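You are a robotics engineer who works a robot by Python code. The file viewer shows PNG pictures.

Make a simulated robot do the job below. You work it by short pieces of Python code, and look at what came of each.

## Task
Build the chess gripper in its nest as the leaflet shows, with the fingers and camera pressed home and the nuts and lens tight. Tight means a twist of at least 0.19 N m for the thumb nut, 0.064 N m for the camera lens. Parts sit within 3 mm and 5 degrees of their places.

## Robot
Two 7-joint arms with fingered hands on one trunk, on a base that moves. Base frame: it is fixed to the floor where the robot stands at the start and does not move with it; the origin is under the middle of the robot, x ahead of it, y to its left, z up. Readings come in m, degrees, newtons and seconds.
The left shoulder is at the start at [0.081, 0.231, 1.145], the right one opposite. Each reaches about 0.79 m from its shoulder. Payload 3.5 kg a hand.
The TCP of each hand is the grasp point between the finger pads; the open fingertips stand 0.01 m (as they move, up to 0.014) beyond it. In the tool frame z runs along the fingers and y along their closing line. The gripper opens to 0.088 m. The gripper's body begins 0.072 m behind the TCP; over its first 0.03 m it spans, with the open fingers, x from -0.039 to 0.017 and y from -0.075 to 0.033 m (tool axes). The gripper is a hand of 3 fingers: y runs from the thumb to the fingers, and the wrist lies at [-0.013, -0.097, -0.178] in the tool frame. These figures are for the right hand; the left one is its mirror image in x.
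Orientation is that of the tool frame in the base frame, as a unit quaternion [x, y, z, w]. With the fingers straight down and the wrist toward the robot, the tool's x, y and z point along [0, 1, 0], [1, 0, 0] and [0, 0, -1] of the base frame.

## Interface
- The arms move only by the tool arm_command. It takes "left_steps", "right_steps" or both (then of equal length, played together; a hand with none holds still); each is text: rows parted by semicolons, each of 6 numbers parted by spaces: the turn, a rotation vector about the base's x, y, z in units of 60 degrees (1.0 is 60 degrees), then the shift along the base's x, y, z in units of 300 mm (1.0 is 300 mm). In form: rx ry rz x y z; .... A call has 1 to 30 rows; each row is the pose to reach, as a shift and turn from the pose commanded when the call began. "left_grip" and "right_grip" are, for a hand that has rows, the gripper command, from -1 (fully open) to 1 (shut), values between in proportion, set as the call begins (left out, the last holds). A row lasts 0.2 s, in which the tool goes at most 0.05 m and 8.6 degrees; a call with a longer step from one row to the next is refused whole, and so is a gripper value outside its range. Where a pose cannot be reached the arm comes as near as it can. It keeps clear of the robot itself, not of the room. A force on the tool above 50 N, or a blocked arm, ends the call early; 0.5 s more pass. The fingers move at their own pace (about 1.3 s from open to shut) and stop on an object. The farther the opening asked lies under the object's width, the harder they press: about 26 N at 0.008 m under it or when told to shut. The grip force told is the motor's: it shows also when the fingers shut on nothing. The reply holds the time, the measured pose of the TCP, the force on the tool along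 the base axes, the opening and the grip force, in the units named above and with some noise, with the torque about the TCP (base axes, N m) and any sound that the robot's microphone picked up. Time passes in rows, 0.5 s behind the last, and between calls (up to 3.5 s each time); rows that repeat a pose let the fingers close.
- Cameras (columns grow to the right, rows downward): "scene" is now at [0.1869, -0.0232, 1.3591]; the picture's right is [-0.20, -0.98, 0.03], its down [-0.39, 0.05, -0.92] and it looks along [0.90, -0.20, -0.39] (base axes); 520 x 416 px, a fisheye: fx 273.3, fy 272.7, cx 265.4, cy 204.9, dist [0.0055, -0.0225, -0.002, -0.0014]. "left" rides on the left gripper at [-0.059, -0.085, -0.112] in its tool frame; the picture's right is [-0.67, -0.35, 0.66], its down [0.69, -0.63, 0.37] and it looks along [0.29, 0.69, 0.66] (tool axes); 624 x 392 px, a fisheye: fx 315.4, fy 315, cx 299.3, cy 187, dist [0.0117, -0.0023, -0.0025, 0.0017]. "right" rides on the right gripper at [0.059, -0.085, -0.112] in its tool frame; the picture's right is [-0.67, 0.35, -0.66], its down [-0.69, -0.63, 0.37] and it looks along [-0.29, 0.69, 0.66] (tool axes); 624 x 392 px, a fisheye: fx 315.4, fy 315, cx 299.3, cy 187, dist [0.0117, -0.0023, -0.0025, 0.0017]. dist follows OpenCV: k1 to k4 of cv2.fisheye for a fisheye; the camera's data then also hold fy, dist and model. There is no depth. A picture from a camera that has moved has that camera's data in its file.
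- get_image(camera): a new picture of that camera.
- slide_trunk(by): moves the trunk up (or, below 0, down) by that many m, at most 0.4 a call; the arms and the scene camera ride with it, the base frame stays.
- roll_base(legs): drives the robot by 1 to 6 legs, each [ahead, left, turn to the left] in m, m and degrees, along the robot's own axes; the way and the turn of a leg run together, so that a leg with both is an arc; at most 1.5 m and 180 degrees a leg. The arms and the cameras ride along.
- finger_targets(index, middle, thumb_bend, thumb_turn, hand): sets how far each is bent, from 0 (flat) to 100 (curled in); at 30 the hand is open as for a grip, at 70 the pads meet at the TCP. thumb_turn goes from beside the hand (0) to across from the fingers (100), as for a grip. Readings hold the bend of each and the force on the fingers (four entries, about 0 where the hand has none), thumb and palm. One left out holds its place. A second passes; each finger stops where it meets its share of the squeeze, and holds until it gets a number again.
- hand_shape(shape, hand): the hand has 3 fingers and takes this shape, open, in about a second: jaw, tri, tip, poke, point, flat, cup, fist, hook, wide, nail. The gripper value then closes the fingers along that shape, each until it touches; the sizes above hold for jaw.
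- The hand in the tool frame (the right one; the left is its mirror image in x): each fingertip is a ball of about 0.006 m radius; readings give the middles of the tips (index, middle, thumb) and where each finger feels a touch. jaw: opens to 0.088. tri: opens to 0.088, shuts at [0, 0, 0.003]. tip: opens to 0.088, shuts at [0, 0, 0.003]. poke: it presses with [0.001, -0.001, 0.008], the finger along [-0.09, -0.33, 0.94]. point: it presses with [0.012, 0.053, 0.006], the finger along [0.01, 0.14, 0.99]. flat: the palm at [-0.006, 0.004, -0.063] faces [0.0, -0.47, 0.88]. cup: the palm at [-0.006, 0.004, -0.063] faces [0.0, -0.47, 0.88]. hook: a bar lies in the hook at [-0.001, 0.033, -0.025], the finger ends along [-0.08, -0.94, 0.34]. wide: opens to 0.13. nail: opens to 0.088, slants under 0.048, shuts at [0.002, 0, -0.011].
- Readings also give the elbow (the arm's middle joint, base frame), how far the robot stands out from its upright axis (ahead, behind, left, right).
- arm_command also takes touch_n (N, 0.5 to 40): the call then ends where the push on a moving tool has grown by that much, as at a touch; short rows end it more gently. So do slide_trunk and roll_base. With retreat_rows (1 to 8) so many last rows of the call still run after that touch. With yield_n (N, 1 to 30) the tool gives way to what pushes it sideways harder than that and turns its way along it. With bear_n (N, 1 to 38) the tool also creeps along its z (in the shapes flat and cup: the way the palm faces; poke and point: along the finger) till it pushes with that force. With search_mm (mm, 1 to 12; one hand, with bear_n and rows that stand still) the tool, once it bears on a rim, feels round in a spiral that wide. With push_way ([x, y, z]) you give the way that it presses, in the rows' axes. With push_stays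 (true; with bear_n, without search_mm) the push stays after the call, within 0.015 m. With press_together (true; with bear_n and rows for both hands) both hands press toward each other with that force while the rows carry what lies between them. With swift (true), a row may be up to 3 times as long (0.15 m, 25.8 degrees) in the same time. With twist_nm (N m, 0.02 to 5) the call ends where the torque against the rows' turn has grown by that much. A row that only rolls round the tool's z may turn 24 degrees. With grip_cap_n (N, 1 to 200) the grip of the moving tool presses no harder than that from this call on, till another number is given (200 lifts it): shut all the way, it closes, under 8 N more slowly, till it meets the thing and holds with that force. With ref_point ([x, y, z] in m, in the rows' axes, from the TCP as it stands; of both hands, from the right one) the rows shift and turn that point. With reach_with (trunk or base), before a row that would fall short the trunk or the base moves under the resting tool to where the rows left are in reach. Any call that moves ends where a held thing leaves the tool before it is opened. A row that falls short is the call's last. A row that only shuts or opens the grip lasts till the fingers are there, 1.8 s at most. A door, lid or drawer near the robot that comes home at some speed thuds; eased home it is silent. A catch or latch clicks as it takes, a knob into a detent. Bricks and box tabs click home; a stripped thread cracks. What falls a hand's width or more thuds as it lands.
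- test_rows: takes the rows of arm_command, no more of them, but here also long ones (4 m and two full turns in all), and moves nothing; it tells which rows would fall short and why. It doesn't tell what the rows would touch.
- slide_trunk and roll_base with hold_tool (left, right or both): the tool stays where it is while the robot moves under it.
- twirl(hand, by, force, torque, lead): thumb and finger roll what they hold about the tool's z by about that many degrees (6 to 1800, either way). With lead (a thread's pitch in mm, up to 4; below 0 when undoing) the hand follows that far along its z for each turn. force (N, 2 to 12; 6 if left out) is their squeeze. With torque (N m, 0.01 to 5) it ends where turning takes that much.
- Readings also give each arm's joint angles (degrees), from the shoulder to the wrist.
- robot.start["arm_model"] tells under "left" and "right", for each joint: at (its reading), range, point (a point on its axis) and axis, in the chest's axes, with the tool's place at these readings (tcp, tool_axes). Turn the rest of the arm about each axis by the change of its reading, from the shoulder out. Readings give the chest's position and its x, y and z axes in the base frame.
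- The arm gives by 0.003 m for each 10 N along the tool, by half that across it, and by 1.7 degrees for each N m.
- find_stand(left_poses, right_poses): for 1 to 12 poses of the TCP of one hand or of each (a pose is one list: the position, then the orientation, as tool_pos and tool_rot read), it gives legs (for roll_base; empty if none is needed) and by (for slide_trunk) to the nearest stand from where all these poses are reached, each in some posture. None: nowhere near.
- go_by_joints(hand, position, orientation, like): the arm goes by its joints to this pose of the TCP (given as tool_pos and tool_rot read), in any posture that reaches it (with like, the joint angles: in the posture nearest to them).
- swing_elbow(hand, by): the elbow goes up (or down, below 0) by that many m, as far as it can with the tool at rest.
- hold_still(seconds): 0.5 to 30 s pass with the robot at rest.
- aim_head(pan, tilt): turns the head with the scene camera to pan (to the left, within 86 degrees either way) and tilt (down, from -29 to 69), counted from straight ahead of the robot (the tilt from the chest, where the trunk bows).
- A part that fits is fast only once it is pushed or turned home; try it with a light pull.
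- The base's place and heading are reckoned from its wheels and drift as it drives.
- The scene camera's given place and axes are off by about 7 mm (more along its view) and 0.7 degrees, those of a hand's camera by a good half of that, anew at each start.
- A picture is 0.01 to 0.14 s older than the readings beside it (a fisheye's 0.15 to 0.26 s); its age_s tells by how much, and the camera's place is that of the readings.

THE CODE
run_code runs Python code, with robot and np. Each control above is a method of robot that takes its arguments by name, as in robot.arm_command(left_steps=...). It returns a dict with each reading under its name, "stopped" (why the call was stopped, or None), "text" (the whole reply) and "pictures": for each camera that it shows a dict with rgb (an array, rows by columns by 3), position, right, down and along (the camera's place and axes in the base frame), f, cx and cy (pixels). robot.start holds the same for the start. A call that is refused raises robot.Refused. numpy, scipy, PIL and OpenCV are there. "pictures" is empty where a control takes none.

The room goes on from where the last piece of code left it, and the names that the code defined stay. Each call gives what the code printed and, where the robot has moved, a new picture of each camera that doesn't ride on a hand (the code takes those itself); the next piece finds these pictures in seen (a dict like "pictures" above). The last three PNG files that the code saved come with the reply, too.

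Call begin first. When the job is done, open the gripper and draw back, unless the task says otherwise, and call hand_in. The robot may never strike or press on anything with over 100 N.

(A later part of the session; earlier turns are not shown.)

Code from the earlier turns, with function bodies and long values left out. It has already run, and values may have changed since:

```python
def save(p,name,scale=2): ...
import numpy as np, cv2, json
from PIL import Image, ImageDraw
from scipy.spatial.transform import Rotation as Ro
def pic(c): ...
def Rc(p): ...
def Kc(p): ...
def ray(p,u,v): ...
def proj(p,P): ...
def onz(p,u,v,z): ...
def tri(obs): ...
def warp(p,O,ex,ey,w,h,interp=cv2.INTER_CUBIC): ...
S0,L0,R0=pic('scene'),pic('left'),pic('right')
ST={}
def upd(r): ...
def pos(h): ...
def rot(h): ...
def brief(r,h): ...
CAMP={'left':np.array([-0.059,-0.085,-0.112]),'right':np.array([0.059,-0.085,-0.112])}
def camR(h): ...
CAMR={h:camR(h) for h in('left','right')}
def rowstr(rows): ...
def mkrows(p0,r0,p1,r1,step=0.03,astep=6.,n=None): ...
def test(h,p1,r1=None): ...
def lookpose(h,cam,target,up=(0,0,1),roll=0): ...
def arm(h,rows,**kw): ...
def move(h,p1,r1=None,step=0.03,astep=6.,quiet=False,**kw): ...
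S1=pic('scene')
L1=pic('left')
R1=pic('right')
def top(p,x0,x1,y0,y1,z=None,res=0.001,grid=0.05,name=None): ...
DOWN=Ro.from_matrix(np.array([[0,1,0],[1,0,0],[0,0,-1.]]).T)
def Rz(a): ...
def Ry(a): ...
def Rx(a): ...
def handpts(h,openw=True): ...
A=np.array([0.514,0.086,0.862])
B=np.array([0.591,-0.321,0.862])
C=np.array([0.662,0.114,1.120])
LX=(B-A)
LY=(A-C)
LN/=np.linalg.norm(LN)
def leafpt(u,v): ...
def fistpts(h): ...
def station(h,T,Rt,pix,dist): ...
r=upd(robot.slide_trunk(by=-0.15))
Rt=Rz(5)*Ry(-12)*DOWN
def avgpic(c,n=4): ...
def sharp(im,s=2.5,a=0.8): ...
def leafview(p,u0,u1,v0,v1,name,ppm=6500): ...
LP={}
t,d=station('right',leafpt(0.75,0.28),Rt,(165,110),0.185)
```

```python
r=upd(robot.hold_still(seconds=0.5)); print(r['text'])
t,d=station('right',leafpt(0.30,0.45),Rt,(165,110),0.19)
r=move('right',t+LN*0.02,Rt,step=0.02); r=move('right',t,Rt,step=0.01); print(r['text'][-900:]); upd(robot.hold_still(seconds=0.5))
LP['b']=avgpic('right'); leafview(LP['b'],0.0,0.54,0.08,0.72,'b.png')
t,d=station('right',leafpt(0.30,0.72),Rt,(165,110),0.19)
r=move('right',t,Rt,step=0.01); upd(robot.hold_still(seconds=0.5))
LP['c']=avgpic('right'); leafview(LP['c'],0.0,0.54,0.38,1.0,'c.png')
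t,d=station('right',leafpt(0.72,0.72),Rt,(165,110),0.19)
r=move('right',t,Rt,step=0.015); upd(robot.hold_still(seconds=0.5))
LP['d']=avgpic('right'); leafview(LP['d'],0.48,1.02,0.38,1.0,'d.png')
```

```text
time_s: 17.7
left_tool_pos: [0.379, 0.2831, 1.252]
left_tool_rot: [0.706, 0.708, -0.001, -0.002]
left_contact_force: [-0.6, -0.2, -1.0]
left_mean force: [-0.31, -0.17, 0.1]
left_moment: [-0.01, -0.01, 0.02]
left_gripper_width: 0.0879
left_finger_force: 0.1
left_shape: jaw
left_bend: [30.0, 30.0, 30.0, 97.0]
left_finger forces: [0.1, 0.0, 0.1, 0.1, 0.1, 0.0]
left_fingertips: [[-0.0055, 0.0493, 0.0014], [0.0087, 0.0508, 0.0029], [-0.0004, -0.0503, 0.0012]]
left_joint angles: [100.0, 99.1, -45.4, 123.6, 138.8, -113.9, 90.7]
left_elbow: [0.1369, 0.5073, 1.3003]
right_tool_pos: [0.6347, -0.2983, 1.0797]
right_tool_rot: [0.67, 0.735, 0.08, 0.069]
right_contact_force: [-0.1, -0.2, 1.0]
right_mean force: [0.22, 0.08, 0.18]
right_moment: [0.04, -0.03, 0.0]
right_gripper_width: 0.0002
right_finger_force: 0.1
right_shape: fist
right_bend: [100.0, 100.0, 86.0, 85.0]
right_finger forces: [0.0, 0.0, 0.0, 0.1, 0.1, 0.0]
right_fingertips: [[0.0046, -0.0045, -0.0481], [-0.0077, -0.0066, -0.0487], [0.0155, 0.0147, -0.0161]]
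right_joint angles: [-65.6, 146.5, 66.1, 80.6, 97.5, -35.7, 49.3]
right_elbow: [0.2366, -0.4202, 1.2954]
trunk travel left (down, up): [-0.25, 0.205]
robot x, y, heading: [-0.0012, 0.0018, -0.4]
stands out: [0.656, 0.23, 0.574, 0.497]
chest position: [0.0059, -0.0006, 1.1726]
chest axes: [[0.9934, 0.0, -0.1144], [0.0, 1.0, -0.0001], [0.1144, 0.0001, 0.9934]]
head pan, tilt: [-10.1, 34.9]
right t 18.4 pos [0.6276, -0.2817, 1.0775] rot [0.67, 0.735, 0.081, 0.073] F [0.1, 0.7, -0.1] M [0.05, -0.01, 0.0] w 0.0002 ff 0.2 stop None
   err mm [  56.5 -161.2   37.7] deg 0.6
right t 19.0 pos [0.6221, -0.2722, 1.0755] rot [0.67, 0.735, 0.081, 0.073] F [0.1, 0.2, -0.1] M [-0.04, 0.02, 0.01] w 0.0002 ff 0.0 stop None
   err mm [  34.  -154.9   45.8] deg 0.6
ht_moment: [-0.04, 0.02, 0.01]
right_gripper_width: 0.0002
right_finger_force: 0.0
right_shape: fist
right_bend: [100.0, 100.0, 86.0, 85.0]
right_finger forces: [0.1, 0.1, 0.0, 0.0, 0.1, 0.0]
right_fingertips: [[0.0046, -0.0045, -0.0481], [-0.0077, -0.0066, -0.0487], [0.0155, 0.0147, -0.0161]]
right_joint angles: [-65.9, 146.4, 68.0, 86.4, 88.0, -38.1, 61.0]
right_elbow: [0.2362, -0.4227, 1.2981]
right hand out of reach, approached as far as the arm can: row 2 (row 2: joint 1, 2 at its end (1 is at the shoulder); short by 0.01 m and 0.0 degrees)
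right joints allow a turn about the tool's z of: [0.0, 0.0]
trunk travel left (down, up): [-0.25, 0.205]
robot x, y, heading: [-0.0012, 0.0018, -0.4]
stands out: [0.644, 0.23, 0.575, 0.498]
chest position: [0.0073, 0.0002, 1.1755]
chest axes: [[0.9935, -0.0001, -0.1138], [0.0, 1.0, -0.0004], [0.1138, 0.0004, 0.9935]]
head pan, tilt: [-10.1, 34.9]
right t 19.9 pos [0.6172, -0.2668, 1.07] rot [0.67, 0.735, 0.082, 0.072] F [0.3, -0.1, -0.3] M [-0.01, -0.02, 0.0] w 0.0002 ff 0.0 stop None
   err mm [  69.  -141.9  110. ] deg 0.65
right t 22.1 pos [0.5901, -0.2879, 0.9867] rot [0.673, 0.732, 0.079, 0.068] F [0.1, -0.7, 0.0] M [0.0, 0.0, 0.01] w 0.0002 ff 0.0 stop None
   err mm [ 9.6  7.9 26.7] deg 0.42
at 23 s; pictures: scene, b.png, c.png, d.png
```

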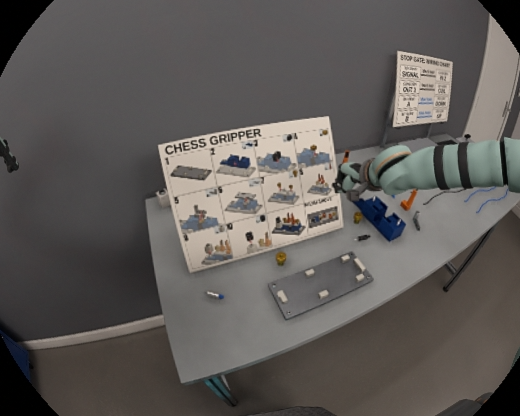

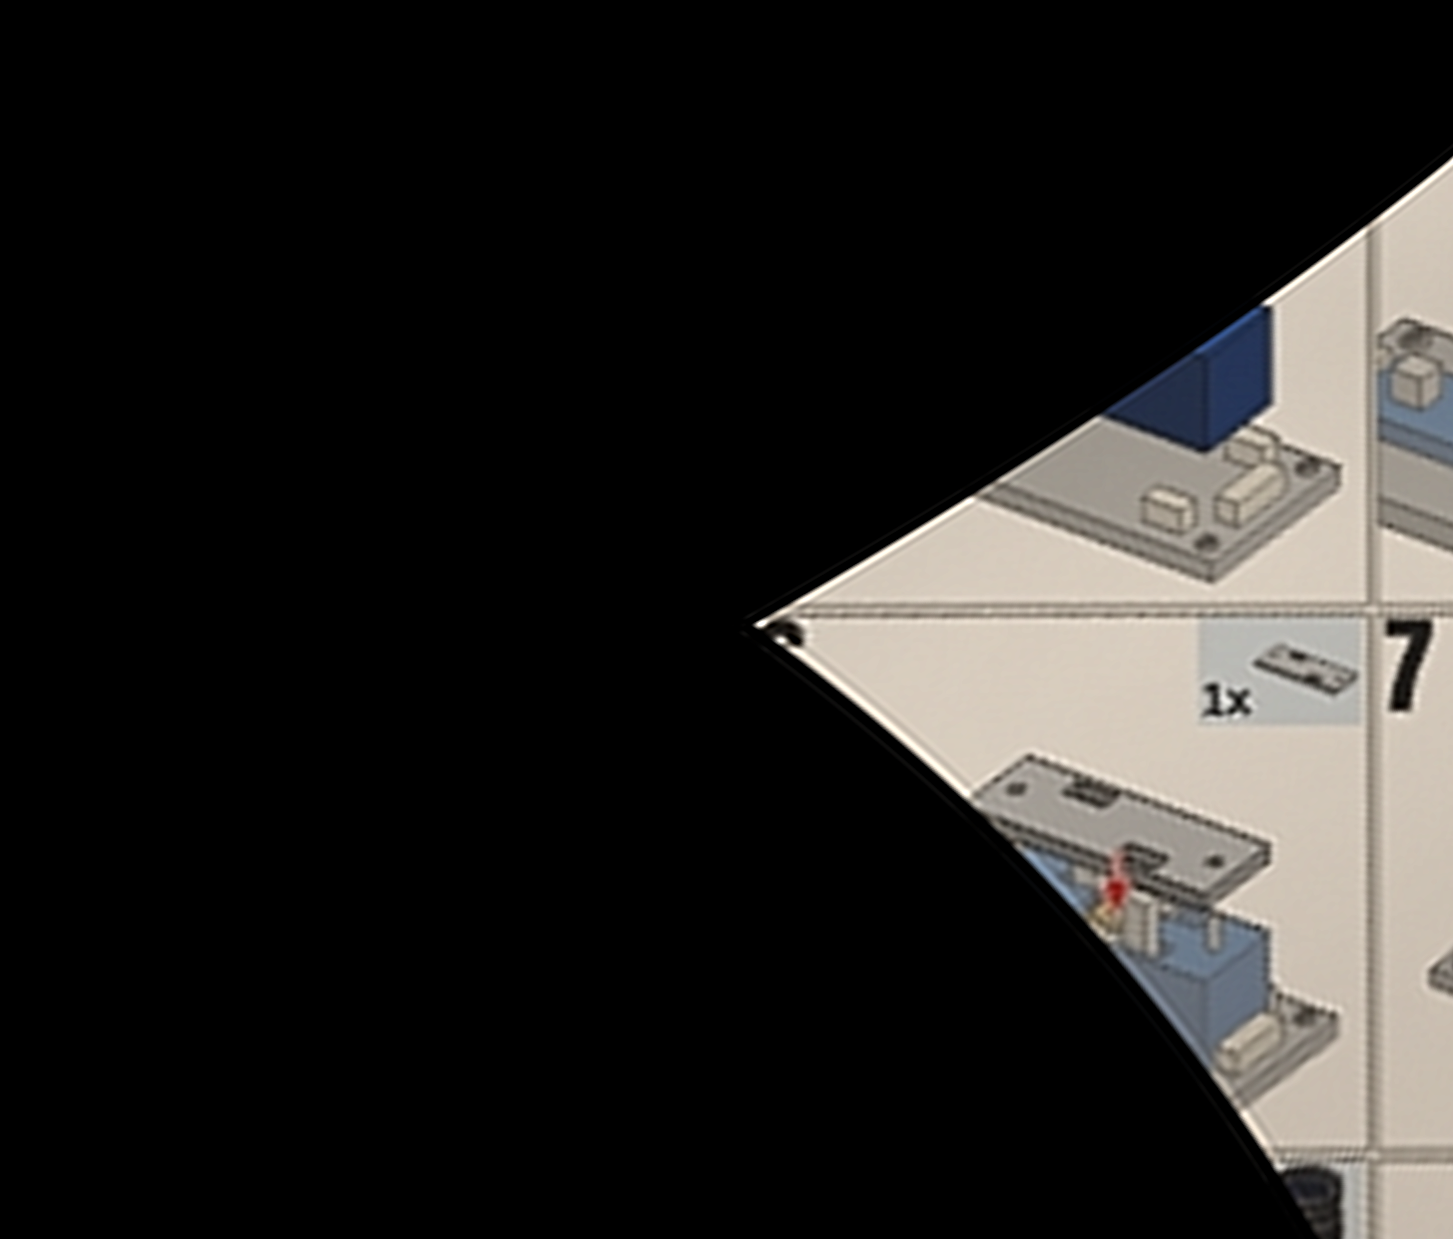

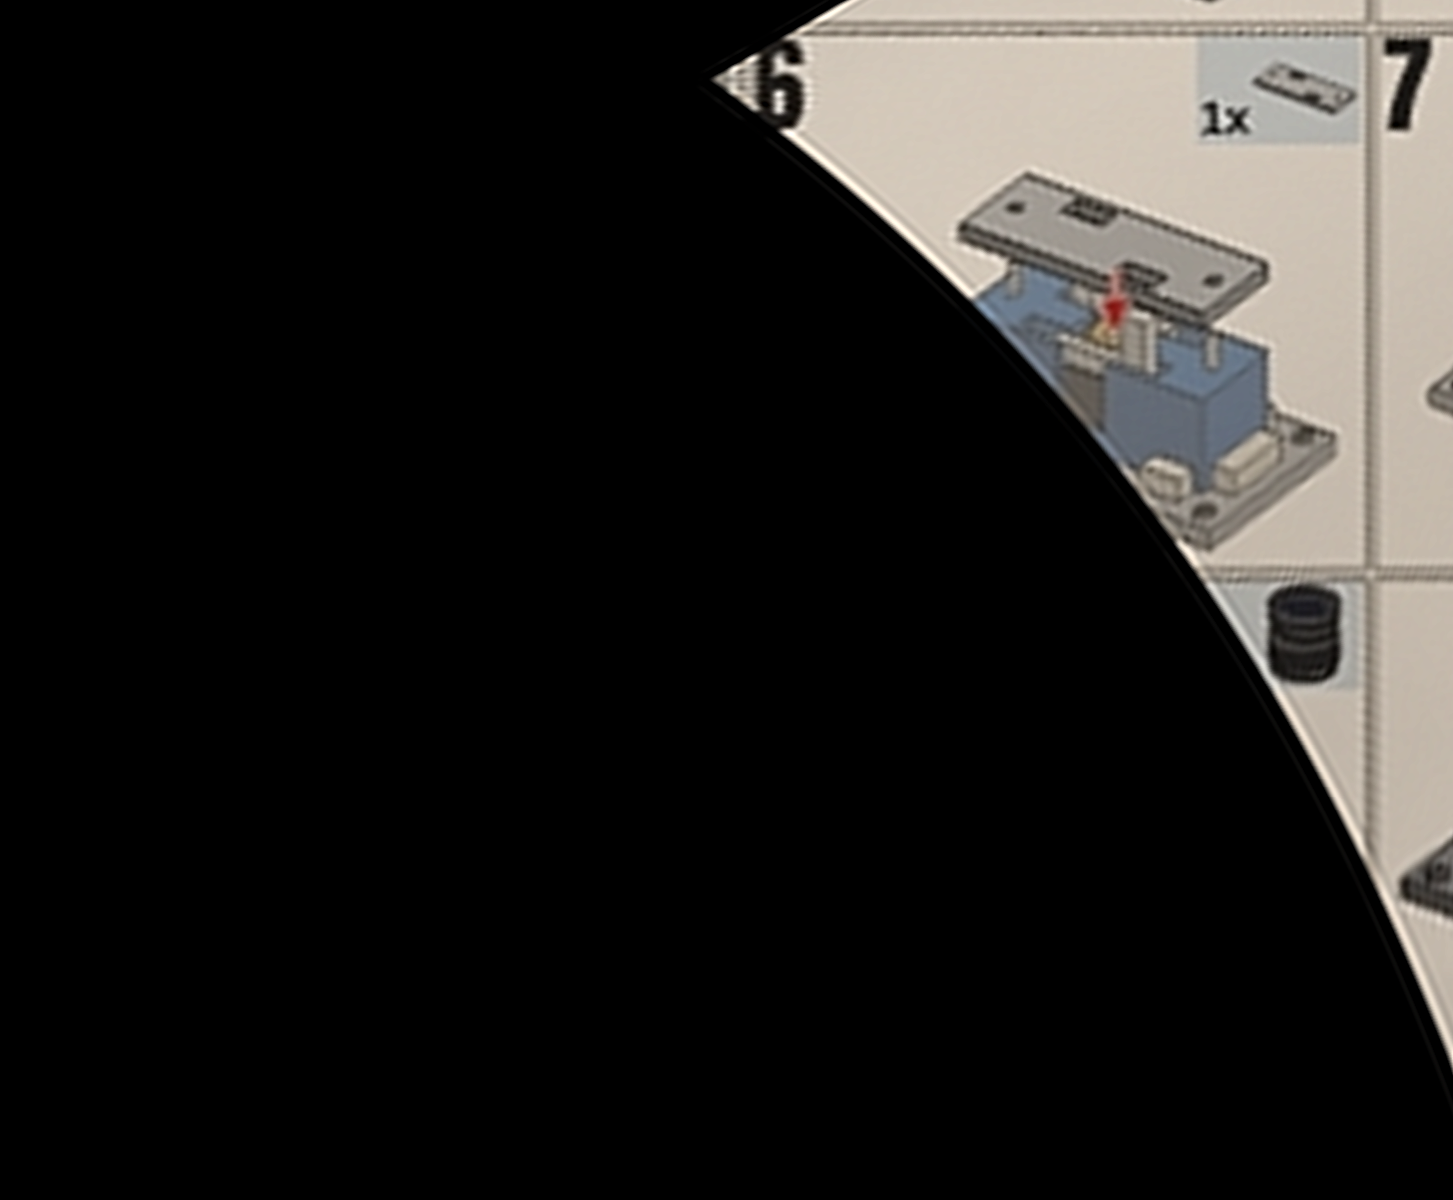

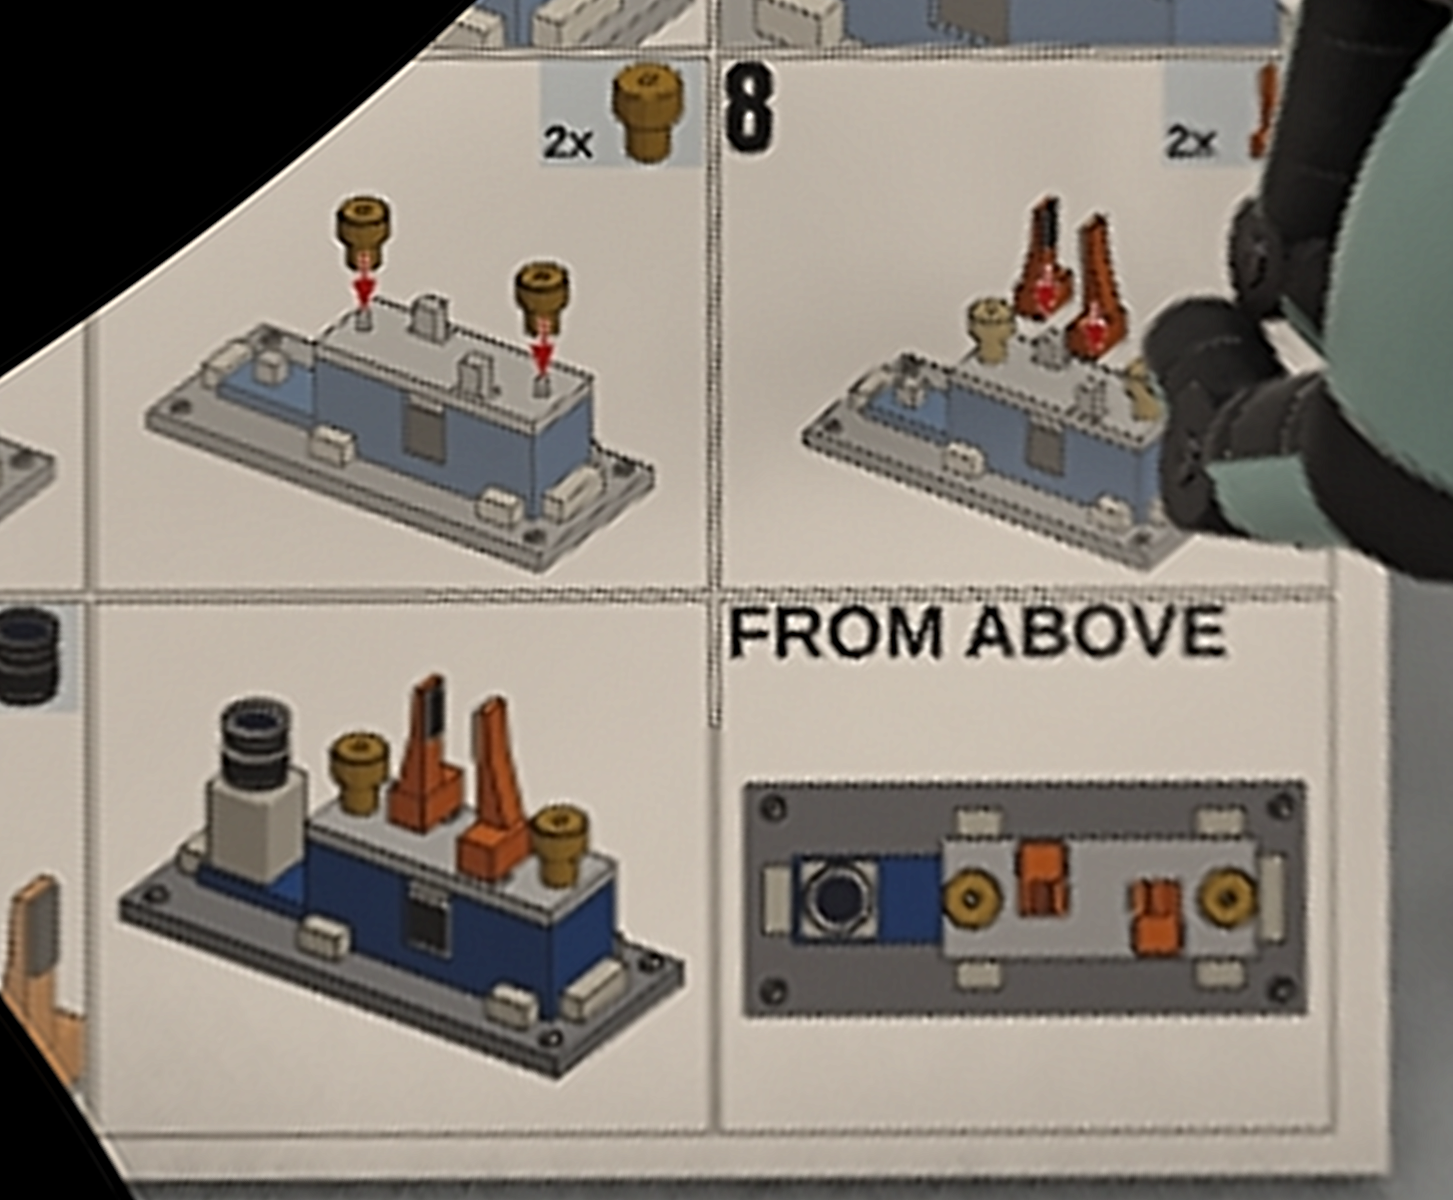

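```python
from scipy.optimize import least_squares
AM=robot.start['arm_model']
def chestT(st=None):
    st=ST if st is None else st
    return np.array(st['chest position'],float),np.array(st['chest axes'],float).T
def fk(h,q,chest=None,allpts=False):
    m=AM[h]; R=np.eye(3); t=np.zeros(3); pts=[]
    for i in range(7):
        a=np.array(m['axis'][i]); a/=np.linalg.norm(a); p=np.array(m['point'][i])
        pts.append(R@p+t)
        Ri=cv2.Rodrigues(a*np.radians(q[i]-m['at'][i]))[0]
        t=R@(p-Ri@p)+t; R=R@Ri
    P=R@np.array(m['tcp'])+t; Rt_=R@np.array(m['tool_axes']).T
    cp,cR=chestT() if chest is None else chest
    if allpts: return cp+cR@P,cR@Rt_,cp+np.array(pts)@cR.T
    return cp+cR@P,cR@Rt_
for h in('left','right'):
    P,R_,pts=fk(h,ST[h+'_joint angles'],allpts=True)
    print(h,P,pos(h),Ro.from_matrix(R_).as_quat(),ST[h+'_tool_rot'],pts[3],ST[h+'_elbow'])
    P,R_,pts=fk(h,[0,0,0,0,0,0,0],(np.zeros(3),np.eye(3)),True); print(pts,P,R_)
def ik(h,P,Rt_,q0,chest=None,w=0.0005):
    rg=np.array(AM[h]['range']); lo=rg[:,0]+2;hi=rg[:,1]-2
    q0=np.clip(q0,lo+.01,hi-.01); M=Rt_.as_matrix()
    def f(q):
        p,R=fk(h,q,chest)
        return np.r_[(p-P)*10,cv2.Rodrigues(R@M.T)[0].ravel()*2,w*(q-q0)*0.1]
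    s=least_squares(f,q0,bounds=(lo,hi),max_nfev=60)
    return s.x,np.linalg.norm(s.fun[:3])/10,np.degrees(np.linalg.norm(s.fun[3:6])/2)
def margin(h,q):
    rg=np.array(AM[h]['range']); return np.minimum(q-rg[:,0],rg[:,1]-q)
def iks(h,P,Rt_,n=20,chest=None,show=True):
    rg=np.array(AM[h]['range']); out=[]; rs=np.random.RandomState(0)
    for i in range(n):
        q,e,a=ik(h,P,Rt_,rg[:,0]+(rg[:,1]-rg[:,0])*rs.uniform(0.15,0.85,7),chest)
        if e<0.003 and a<1: out.append((margin(h,q).min(),q,fk(h,q,chest,True)[2][3]))
    out.sort(key=lambda x:-x[0])
    if show:
        for m,q,e in out[:10]: print(round(m),np.round(q),e)
    return out
o=iks('right',np.array([0.5,-0.3,1.1]),Rt)
```

```text
left [0.3772 0.2846 1.2551] [0.3789 0.2831 1.252 ] [ 0.7069  0.7073 -0.0003 -0.0014] [0.706, 0.708, -0.001, -0.002] [0.1382 0.5084 1.3006] [0.1352, 0.507, 1.3001]
[[ 0.0373  0.1748  0.0006]
 [ 0.0373  0.2422  0.0005]
 [ 0.0375  0.242  -0.0898]
 [ 0.0669  0.2417 -0.3005]
 [ 0.0382  0.2416 -0.392 ]
 [ 0.0386  0.2413 -0.5863]
 [ 0.0388  0.2412 -0.6413]] [ 0.0096  0.2283 -0.7867] [[ 0.0002  0.8001 -0.5998]
 [ 1.     -0.001  -0.0011]
 [-0.0014 -0.5998 -0.8001]]
right [ 0.5889 -0.286   0.9919] [ 0.5903 -0.2879  0.9869] [0.6724 0.7324 0.0801 0.0707] [0.673, 0.732, 0.08, 0.069] [ 0.2383 -0.4258  1.2899] [0.2379, -0.427, 1.2884]
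[[ 0.0372 -0.1712  0.0011]
 [ 0.0371 -0.2386  0.0012]
 [ 0.0373 -0.2387 -0.0891]
 [ 0.0668 -0.239  -0.2999]
 [ 0.0381 -0.2391 -0.3914]
 [ 0.0386 -0.2395 -0.5857]
 [ 0.0388 -0.2396 -0.6408]] [ 0.0095 -0.2271 -0.7861] [[ 0.0004  0.8001 -0.6   ]
 [ 1.     -0.0013 -0.0012]
 [-0.0017 -0.6    -0.8001]]
22 [  40.   68.   -6.  122.   88. -101.   70.] [ 0.1949 -0.4979  1.1062]
21 [ 41.  75. -11. 123.  88. -93.  70.] [ 0.1841 -0.5094  1.1364]
21 [  42.   36.   13.  123.   91. -141.   70.] [ 0.2513 -0.3908  1.0006]
21 [ 43.  79. -15. 123.  87. -88.  70.] [ 0.1785 -0.5139  1.1541]
21 [ 43.  80. -16. 123.  87. -87.  71.] [ 0.1767 -0.5151  1.16  ]
21 [ 44.  81. -17. 123.  87. -86.  71.] [ 0.1758 -0.5157  1.163 ]
21 [ 50.  88. -27. 123.  86. -77.  71.] [ 0.1663 -0.5192  1.1982]
21 [ 50.  88. -27. 123.  86. -77.  71.] [ 0.166  -0.5192  1.1993]
20 [  50.   88.  -27.  123. -137.   77. -152.] [ 0.166  -0.5192  1.1998]
19 [  92.   98.  -79.  125. -130.   59. -138.] [ 0.1517 -0.5097  1.2761]
at 23 s; pictures: none, as the robot has not moved
```

```python
class Short(Exception): pass
def extra(r):
    keys=set(robot.start.keys())
    out=[]
    for l in r['text'].split('\n'):
        k=l.split(':')[0]
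        if k not in keys and 'mean force' not in k and 'joints allow' not in k: out.append(l)
    return out
def brief(r,h):
    print(h[0],'t',r.get('time_s'),'pos',r[h+'_tool_pos'],'F',r.get(h+'_mean force',r[h+'_contact_force']),'M',r[h+'_moment'],'w',r[h+'_gripper_width'],'ff',r[h+'_finger_force'],'q',[int(x) for x in r[h+'_joint angles']],'stop',r['stopped'])
    for l in extra(r): print('    >',l)
def move(h,p1,r1=None,step=0.03,astep=6.,quiet=False,strict=True,**kw):
    p1=np.asarray(p1,float)
    r1=rot(h) if r1 is None else r1
    while True:
        rows=mkrows(pos(h),rot(h),p1,r1,step,astep)
        r=arm(h,rows[:30],**kw)
        bad=r['stopped'] or 'out of reach' in r['text']
        if bad or len(rows)<=30: break
    if not quiet or bad:
        brief(r,h); print('   err mm',np.round((pos(h)-p1)*1000,1),'deg',round(np.degrees((rot(h)*r1.inv()).magnitude()),2))
    if bad and strict and 'touch_n' not in kw: raise Short()
    return r
def goj(h,P,Rt_,like=None):
    kw=dict(hand=h,position=[float(x) for x in P],orientation=[float(x) for x in Rt_.as_quat()])
    if like is not None: kw['like']=[float(x) for x in like]
    r=upd(robot.go_by_joints(**kw)); brief(r,h); return r
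move('right',[0.50,-0.36,1.10],Rt,strict=False)
move('right',[0.42,-0.42,1.18],Rt,strict=False)
o=iks('right',np.array([0.45,-0.42,1.18]),Rt)
```

```text
r t 24.3 pos [0.501, -0.3612, 1.101] F [0.4, -0.8, 0.4] M [-0.02, 0.04, 0.04] w 0.0002 ff 0.0 q [-36, 118, 44, 112, 91, -42, 54] stop None
   err mm [ 1.  -1.2  1. ] deg 0.47
r t 26.4 pos [0.4187, -0.4187, 1.1815] F [-0.2, 1.1, 0.1] M [0.0, -0.03, -0.04] w 0.0002 ff 0.1 q [-28, 96, 60, 115, 112, -75, 44] stop None
   err mm [-1.3  1.3  1.5] deg 0.4
34 [ -7.  99.  37. 110. 111. -74.  42.] [ 0.0656 -0.5335  1.234 ]
34 [ -5.  99.  36. 110. 111. -75.  43.] [ 0.0673 -0.5342  1.2304]
33 [  0.  97.  32. 111. 111. -77.  43.] [ 0.0714 -0.5354  1.222 ]
33 [  3.  96.  31. 111. 111. -79.  44.] [ 0.0744 -0.5362  1.216 ]
33 [  6.  94.  29. 111. 111. -81.  45.] [ 0.0782 -0.5368  1.2088]
33 [  6.  94.  29. 111. 111. -81.  45.] [ 0.0787 -0.5369  1.2081]
32 [ 16.  88.  25. 112. 110. -91.  48.] [ 0.0971 -0.5366  1.1775]
29 [ 137.   12.  114.  115.  -43. -103.  -71.] [ 0.2939 -0.162   1.3814]
29 [ 136.   11.  113.  115.  -42. -104.  -70.] [ 0.2957 -0.1613  1.3787]
28 [124.   7. 102. 116.  70. 123.  39.] [ 0.329  -0.1574  1.3203]
at 26 s; pictures: scene
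```

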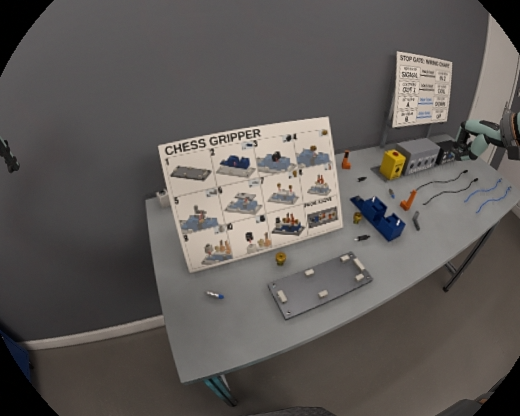

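```python
q,e,a=ik('right',np.array([0.47,-0.36,1.16]),Rt,np.array([40,70,0,115,100,-100,60.]))
print(q,e,a)
goj('right',[0.47,-0.36,1.16],Rt,q)
t,d=station('right',leafpt(0.30,0.42),Rt,(165,110),0.19)
print(test('right',t+LN*0.03,Rt))
r=move('right',t+LN*0.03,Rt,step=0.02); r=move('right',t,Rt,step=0.01); upd(robot.hold_still(seconds=0.5))
LP['b']=avgpic('right'); leafview(LP['b'],0.0,0.54,0.08,0.72,'b.png')
t,d=station('right',leafpt(0.22,0.62),Rt,(165,110),0.19)
r=move('right',t,Rt,step=0.01); upd(robot.hold_still(seconds=0.5))
LP['c']=avgpic('right'); leafview(LP['c'],0.0,0.54,0.38,1.0,'c.png')
```

```text
[  34.7302   75.3545   10.3837  118.2546  103.1439 -105.2201   62.7741] 1.1254873578184426e-07 0.0
r t 29.1 pos [0.4699, -0.359, 1.1606] F [1.0, -0.4, -0.2] M [0.02, 0.01, 0.04] w 0.0002 ff 0.1 q [33, 79, 9, 119, 103, -99, 62] stop None
every row is in reach
right fingertips at the last pose, as now bent (base frame): [[0.552, -0.12, 1.098], [0.552, -0.132, 1.098], [0.577, -0.105, 1.071]]
r t 32.4 pos [0.568, -0.1205, 1.0532] F [0.6, 0.5, 0.3] M [-0.03, -0.01, -0.01] w 0.0002 ff 0.0 q [64, 43, -37, 110, 70, -108, 89] stop None
   err mm [0.9 0.8 0.7] deg 0.24
r t 34.1 pos [0.5931, -0.1185, 1.0366] F [0.3, -0.3, -0.2] M [0.05, 0.03, 0.02] w 0.0002 ff 0.1 q [64, 41, -38, 103, 65, -102, 83] stop None
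   err mm [ 0.5 -2.  -0.8] deg 0.05
r t 36.5 pos [0.5557, -0.0891, 0.9867] F [-0.7, 0.2, 0.4] M [-0.01, -0.01, -0.01] w 0.0002 ff 0.1 q [58, 38, -43, 110, 57, -104, 91] stop None
   err mm [-1.1  0.4  0.9] deg 0.34
at 37 s; pictures: scene, b.png, c.png
```

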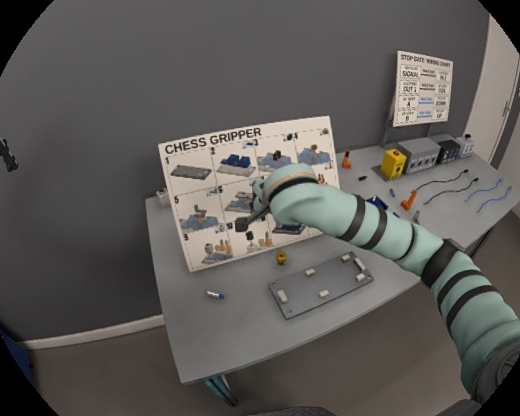

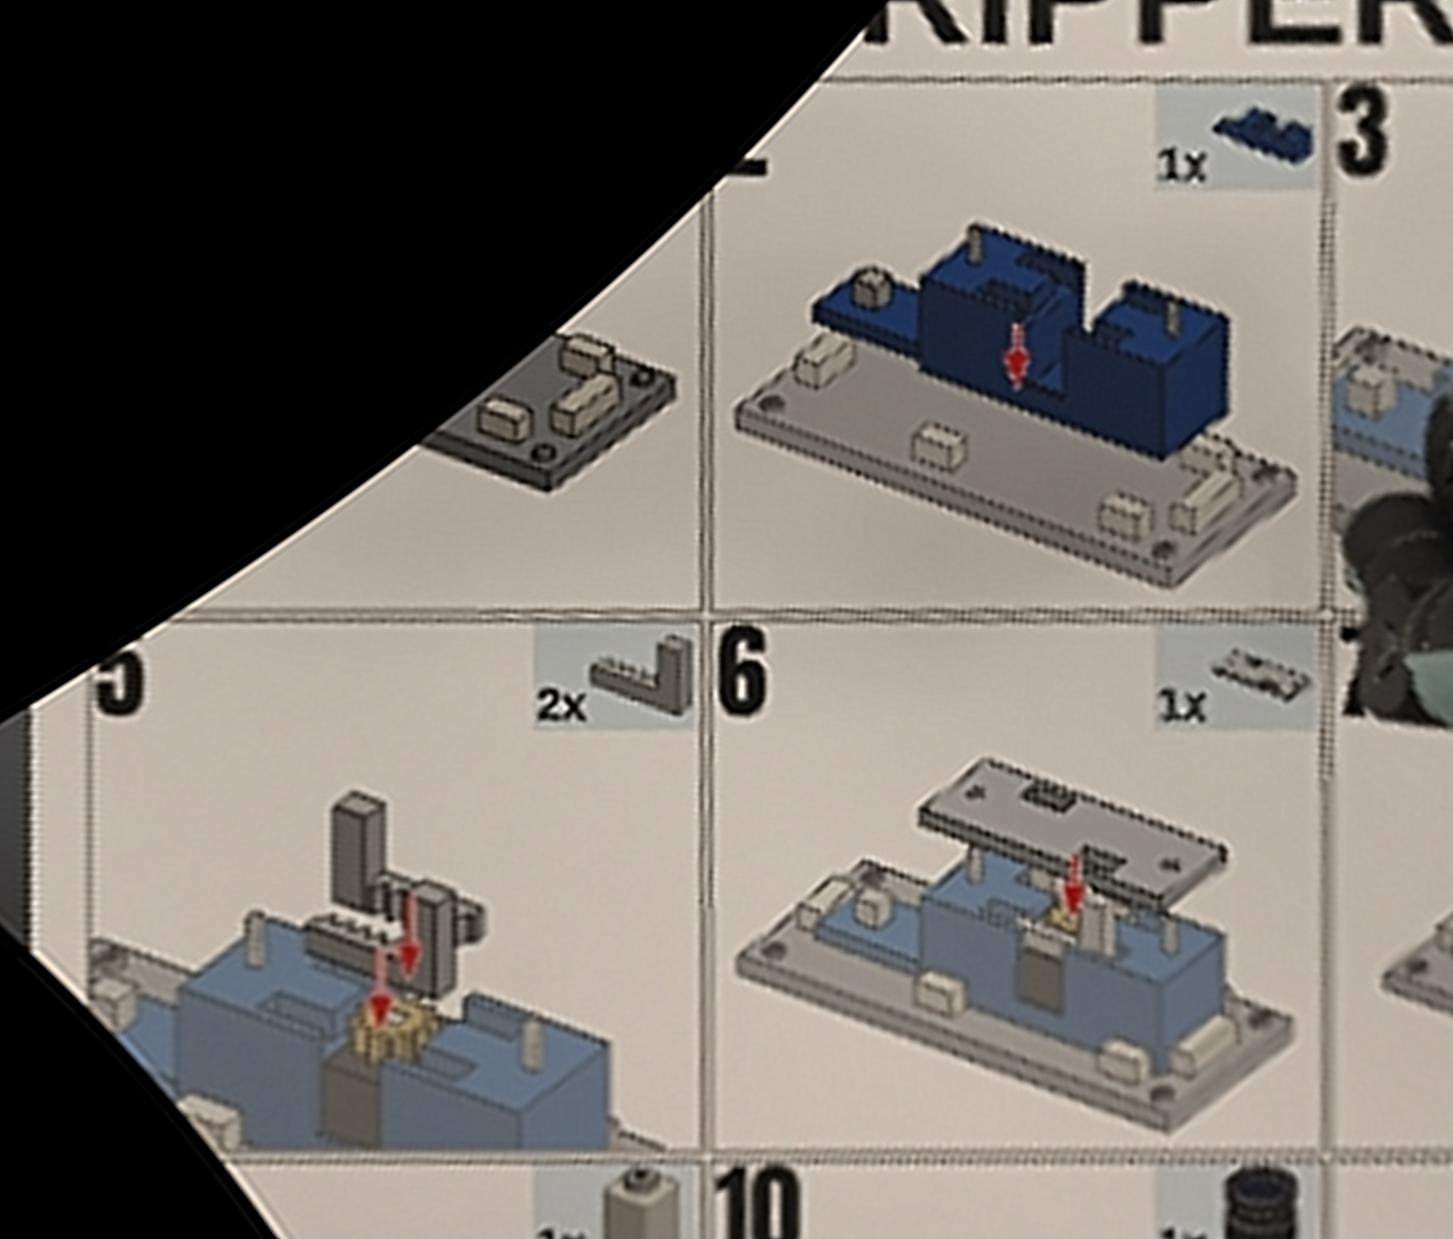

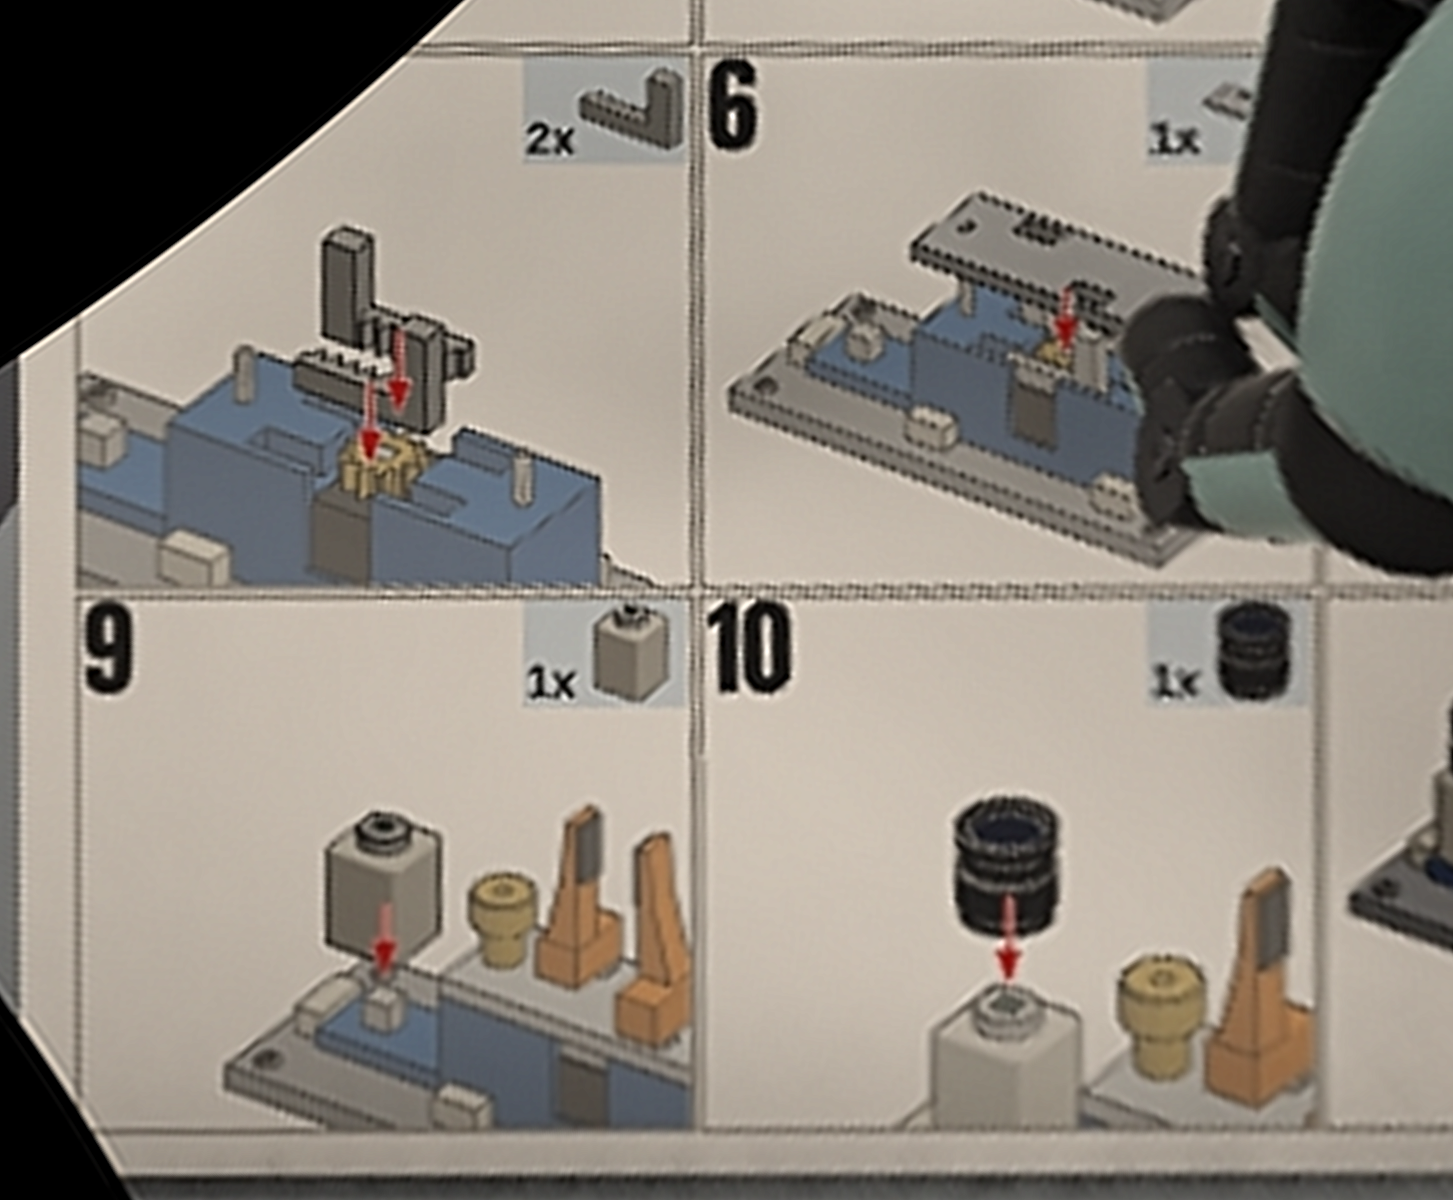

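```python
move('right',[0.48,-0.16,1.08],Rt)
move('right',[0.50,-0.42,1.15],Rz(20)*DOWN)
print(test('right',[0.72,-0.45,1.12],Rz(60)*DOWN))
o=iks('right',np.array([0.72,-0.45,1.12]),Rz(60)*DOWN)
V={}
V['r2']=avgpic('right'); save(V['r2'],'a.png')
```

```text
r t 38.4 pos [0.4795, -0.1617, 1.08] F [-0.3, 0.4, -0.5] M [0.0, 0.03, -0.02] w 0.0002 ff 0.0 q [59, 55, -30, 131, 85, -121, 102] stop None
   err mm [-0.5 -1.7  0. ] deg 0.13
r t 41.3 pos [0.4997, -0.4189, 1.148] F [-1.1, 0.1, 0.7] M [-0.05, 0.0, -0.03] w 0.0002 ff 0.0 q [46, 74, 2, 93, 119, -114, 36] stop None
   err mm [-0.3  1.1 -2. ] deg 0.51
right hand would fall short: row 4, 5 (row 4: the arm is stretched; short by 0.045 m and 8.0 degrees; no clear posture reaches the last pose from here; it does with the base 0.2 m ahead and 0.0 to the left; with reach_with the robot looks for a place from which the rows are in reach)
right fingertips at the last pose, as now bent (base frame): [[0.714, -0.452, 1.168], [0.724, -0.459, 1.168], [0.714, -0.429, 1.137]]
at 41 s; pictures: scene, a.png
```

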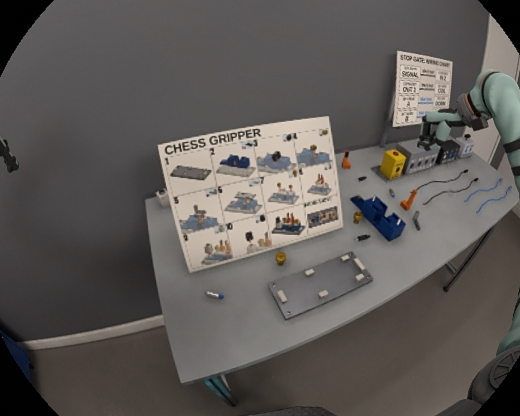

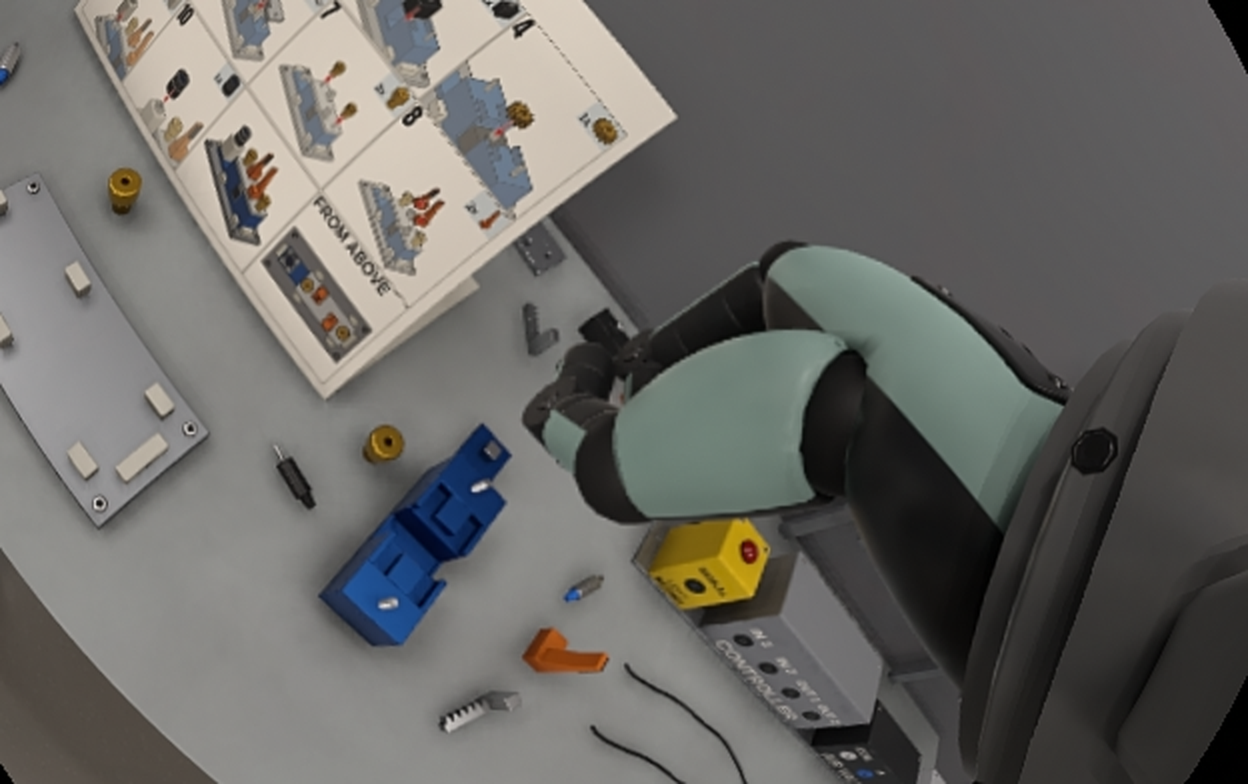

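```python
upd(robot.aim_head(pan=0,tilt=69))
S2=pic('scene'); save(S2,'a.png',2); print(S2['position'])
print(test('left',[0.40,0.36,1.10],Rz(-75)*DOWN))
move('left',[0.40,0.36,1.10],Rz(-75)*DOWN)
V['l2']=avgpic('left'); save(V['l2'],'b.png')
```

```text
[ 0.1051 -0.0006  1.3415]
every row is in reach
left fingertips at the last pose, as now bent (base frame): [[0.408, 0.311, 1.098], [0.422, 0.314, 1.097], [0.388, 0.408, 1.099]]
l t 46.3 pos [0.4012, 0.3603, 1.0998] F [-1.1, 0.8, 0.0] M [0.0, 0.0, 0.02] w 0.0879 ff 0.1 q [72, 106, -60, 105, 163, -83, -37] stop None
   err mm [ 1.2  0.3 -0.2] deg 0.35
at 46 s; pictures: scene, a.png, b.png
```

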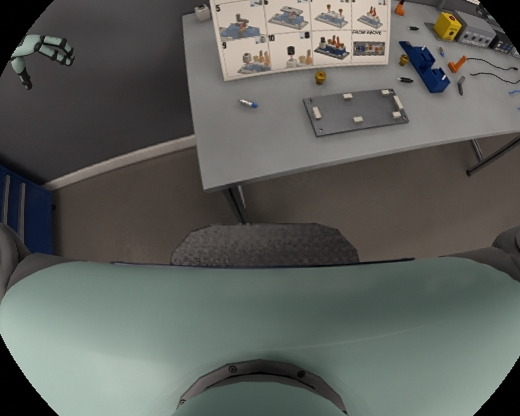

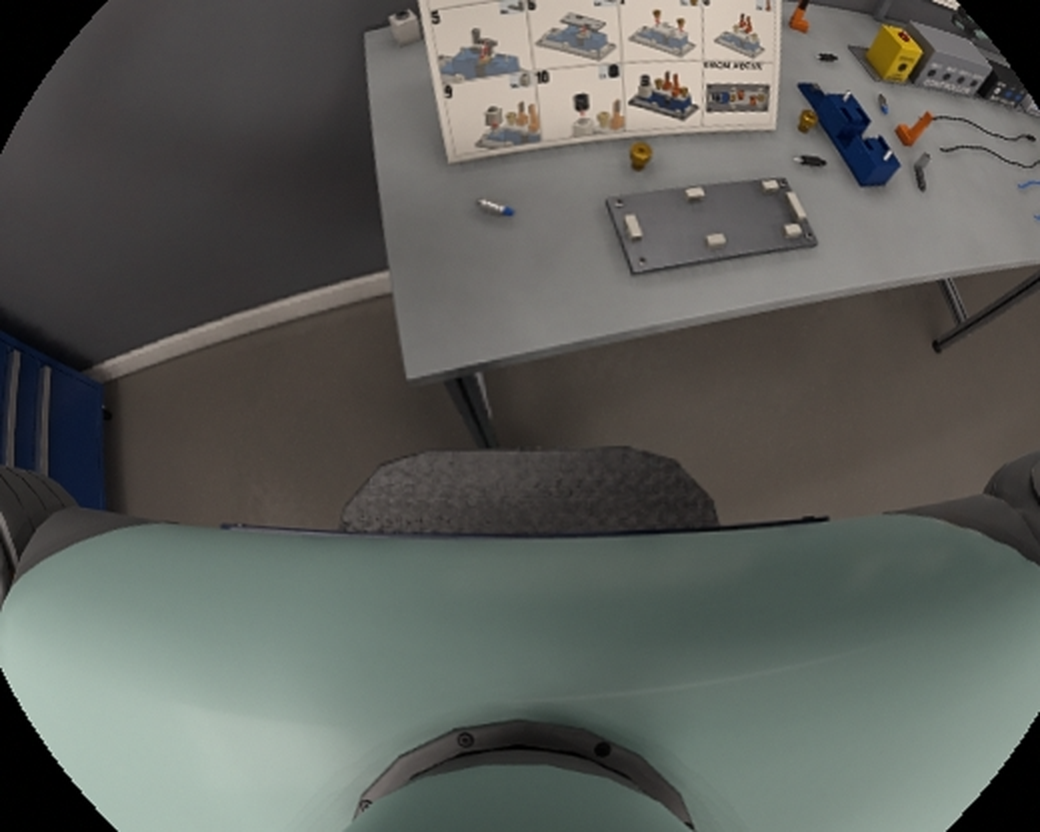

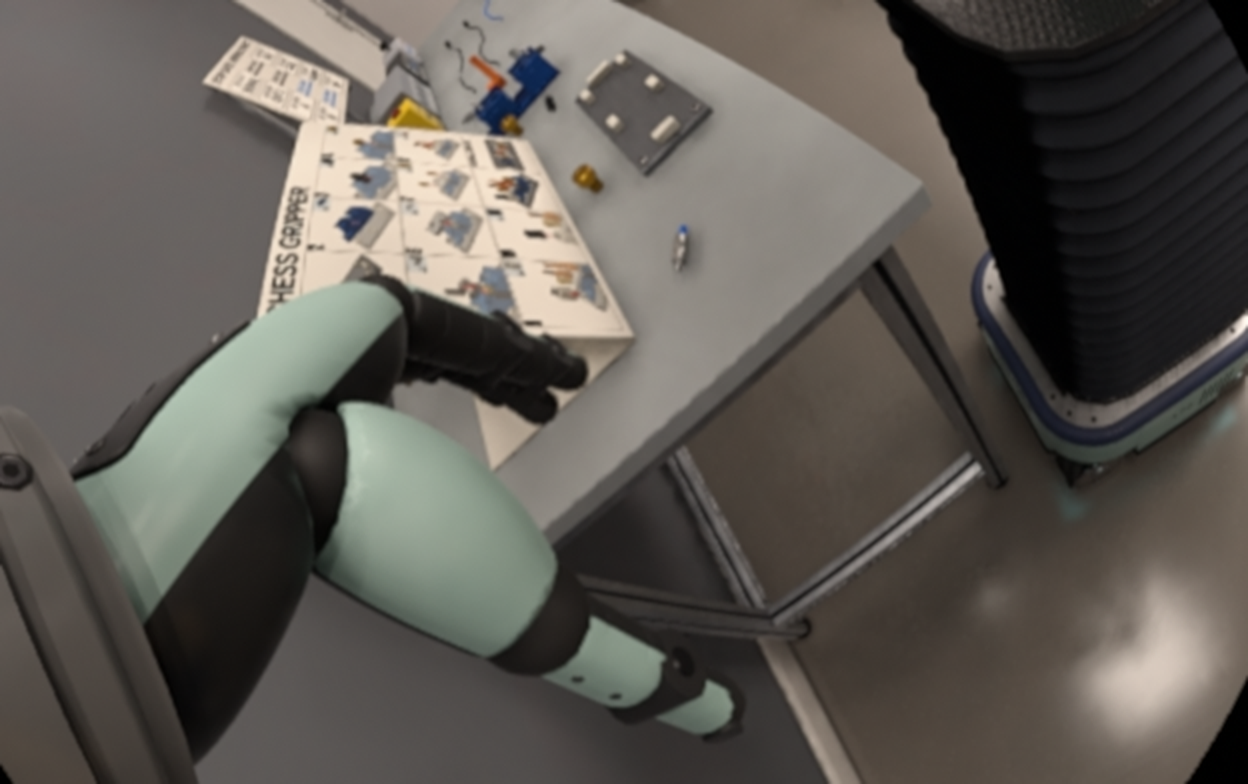

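```python
p=V['l2'];print(p['position'])
for uv in[(885,5),(930,120),(1000,290),(1075,398),(1010,52),(920,5)]:
    d=ray(p,uv[0]/2,uv[1]/2)
    print(uv,[np.round(p['position']+d*(y-p['position'][1])/d[1],3) for y in(0.12,0,-0.12)])
for z in(1.1,1.0,0.9): print(onz(S2,265,224,z),onz(S2,170,262,z),onz(S2,360,258,z))
print('leg foot',onz(p,998/2,482/2,0),onz(p,803/2,632/2,0),'base corner',onz(p,1070/2,478/2,0.03))
print('corner',tri([(p,921/2,183/2),(S2,408/2,378/2),(S1,603/3,1211/3),(L1,1178/2,588/2)]))
print('far leg',onz(S2,937/2,348/2,0),onz(S1,1312/3,957/3,0))
print('cab',onz(S2,106/2,414/2,0),onz(S2,104/2,378/2,0.1))
```

```text
[0.3229 0.4307 1.2135]
(885, 5) [array([0.231, 0.12 , 0.994]), array([0.196, 0.   , 0.909]), array([ 0.16 , -0.12 ,  0.824])]
(930, 120) [array([0.238, 0.12 , 0.896]), array([0.205, 0.   , 0.774]), array([ 0.172, -0.12 ,  0.651])]
(1000, 290) [array([0.233, 0.12 , 0.651]), array([0.198, 0.   , 0.434]), array([ 0.163, -0.12 ,  0.217])]
(1075, 398) [array([0.158, 0.12 , 0.239]), array([ 0.094, -0.   , -0.137]), array([ 0.03 , -0.12 , -0.514])]
(1010, 52) [array([0.162, 0.12 , 0.908]), array([0.1 , 0.  , 0.79]), array([ 0.039, -0.12 ,  0.672])]
(920, 5) [array([0.211, 0.12 , 0.98 ]), array([0.168, 0.   , 0.89 ]), array([ 0.125, -0.12 ,  0.8  ])]
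[ 0.1508 -0.0003  1.1   ] [0.1146 0.0866 1.1   ] [ 0.118  -0.0872  1.1   ]
[ 0.1697 -0.0002  1.    ] [0.1185 0.1227 1.    ] [ 0.1234 -0.123   1.    ]
[ 0.1886 -0.      0.9   ] [0.1225 0.1589 0.9   ] [ 0.1288 -0.1589  0.9   ]
leg foot [0.3256 0.1096 0.    ] [0.7924 0.2164 0.    ] base corner [0.2026 0.1779 0.03  ]
corner (array([0.2611, 0.116 , 0.8468]), [array([ 0.3, -2.2]), array([0.8, 3. ]), array([-2.1,  0.6]), array([-2. , -4.2])])
far leg [ 0.6666 -1.3422  0.    ] [ 0.6492 -1.3545  0.    ]
cab [0.4459 1.3722 0.    ] [0.5348 1.3107 0.1   ]
at 46 s; pictures: none, as the robot has not moved
```

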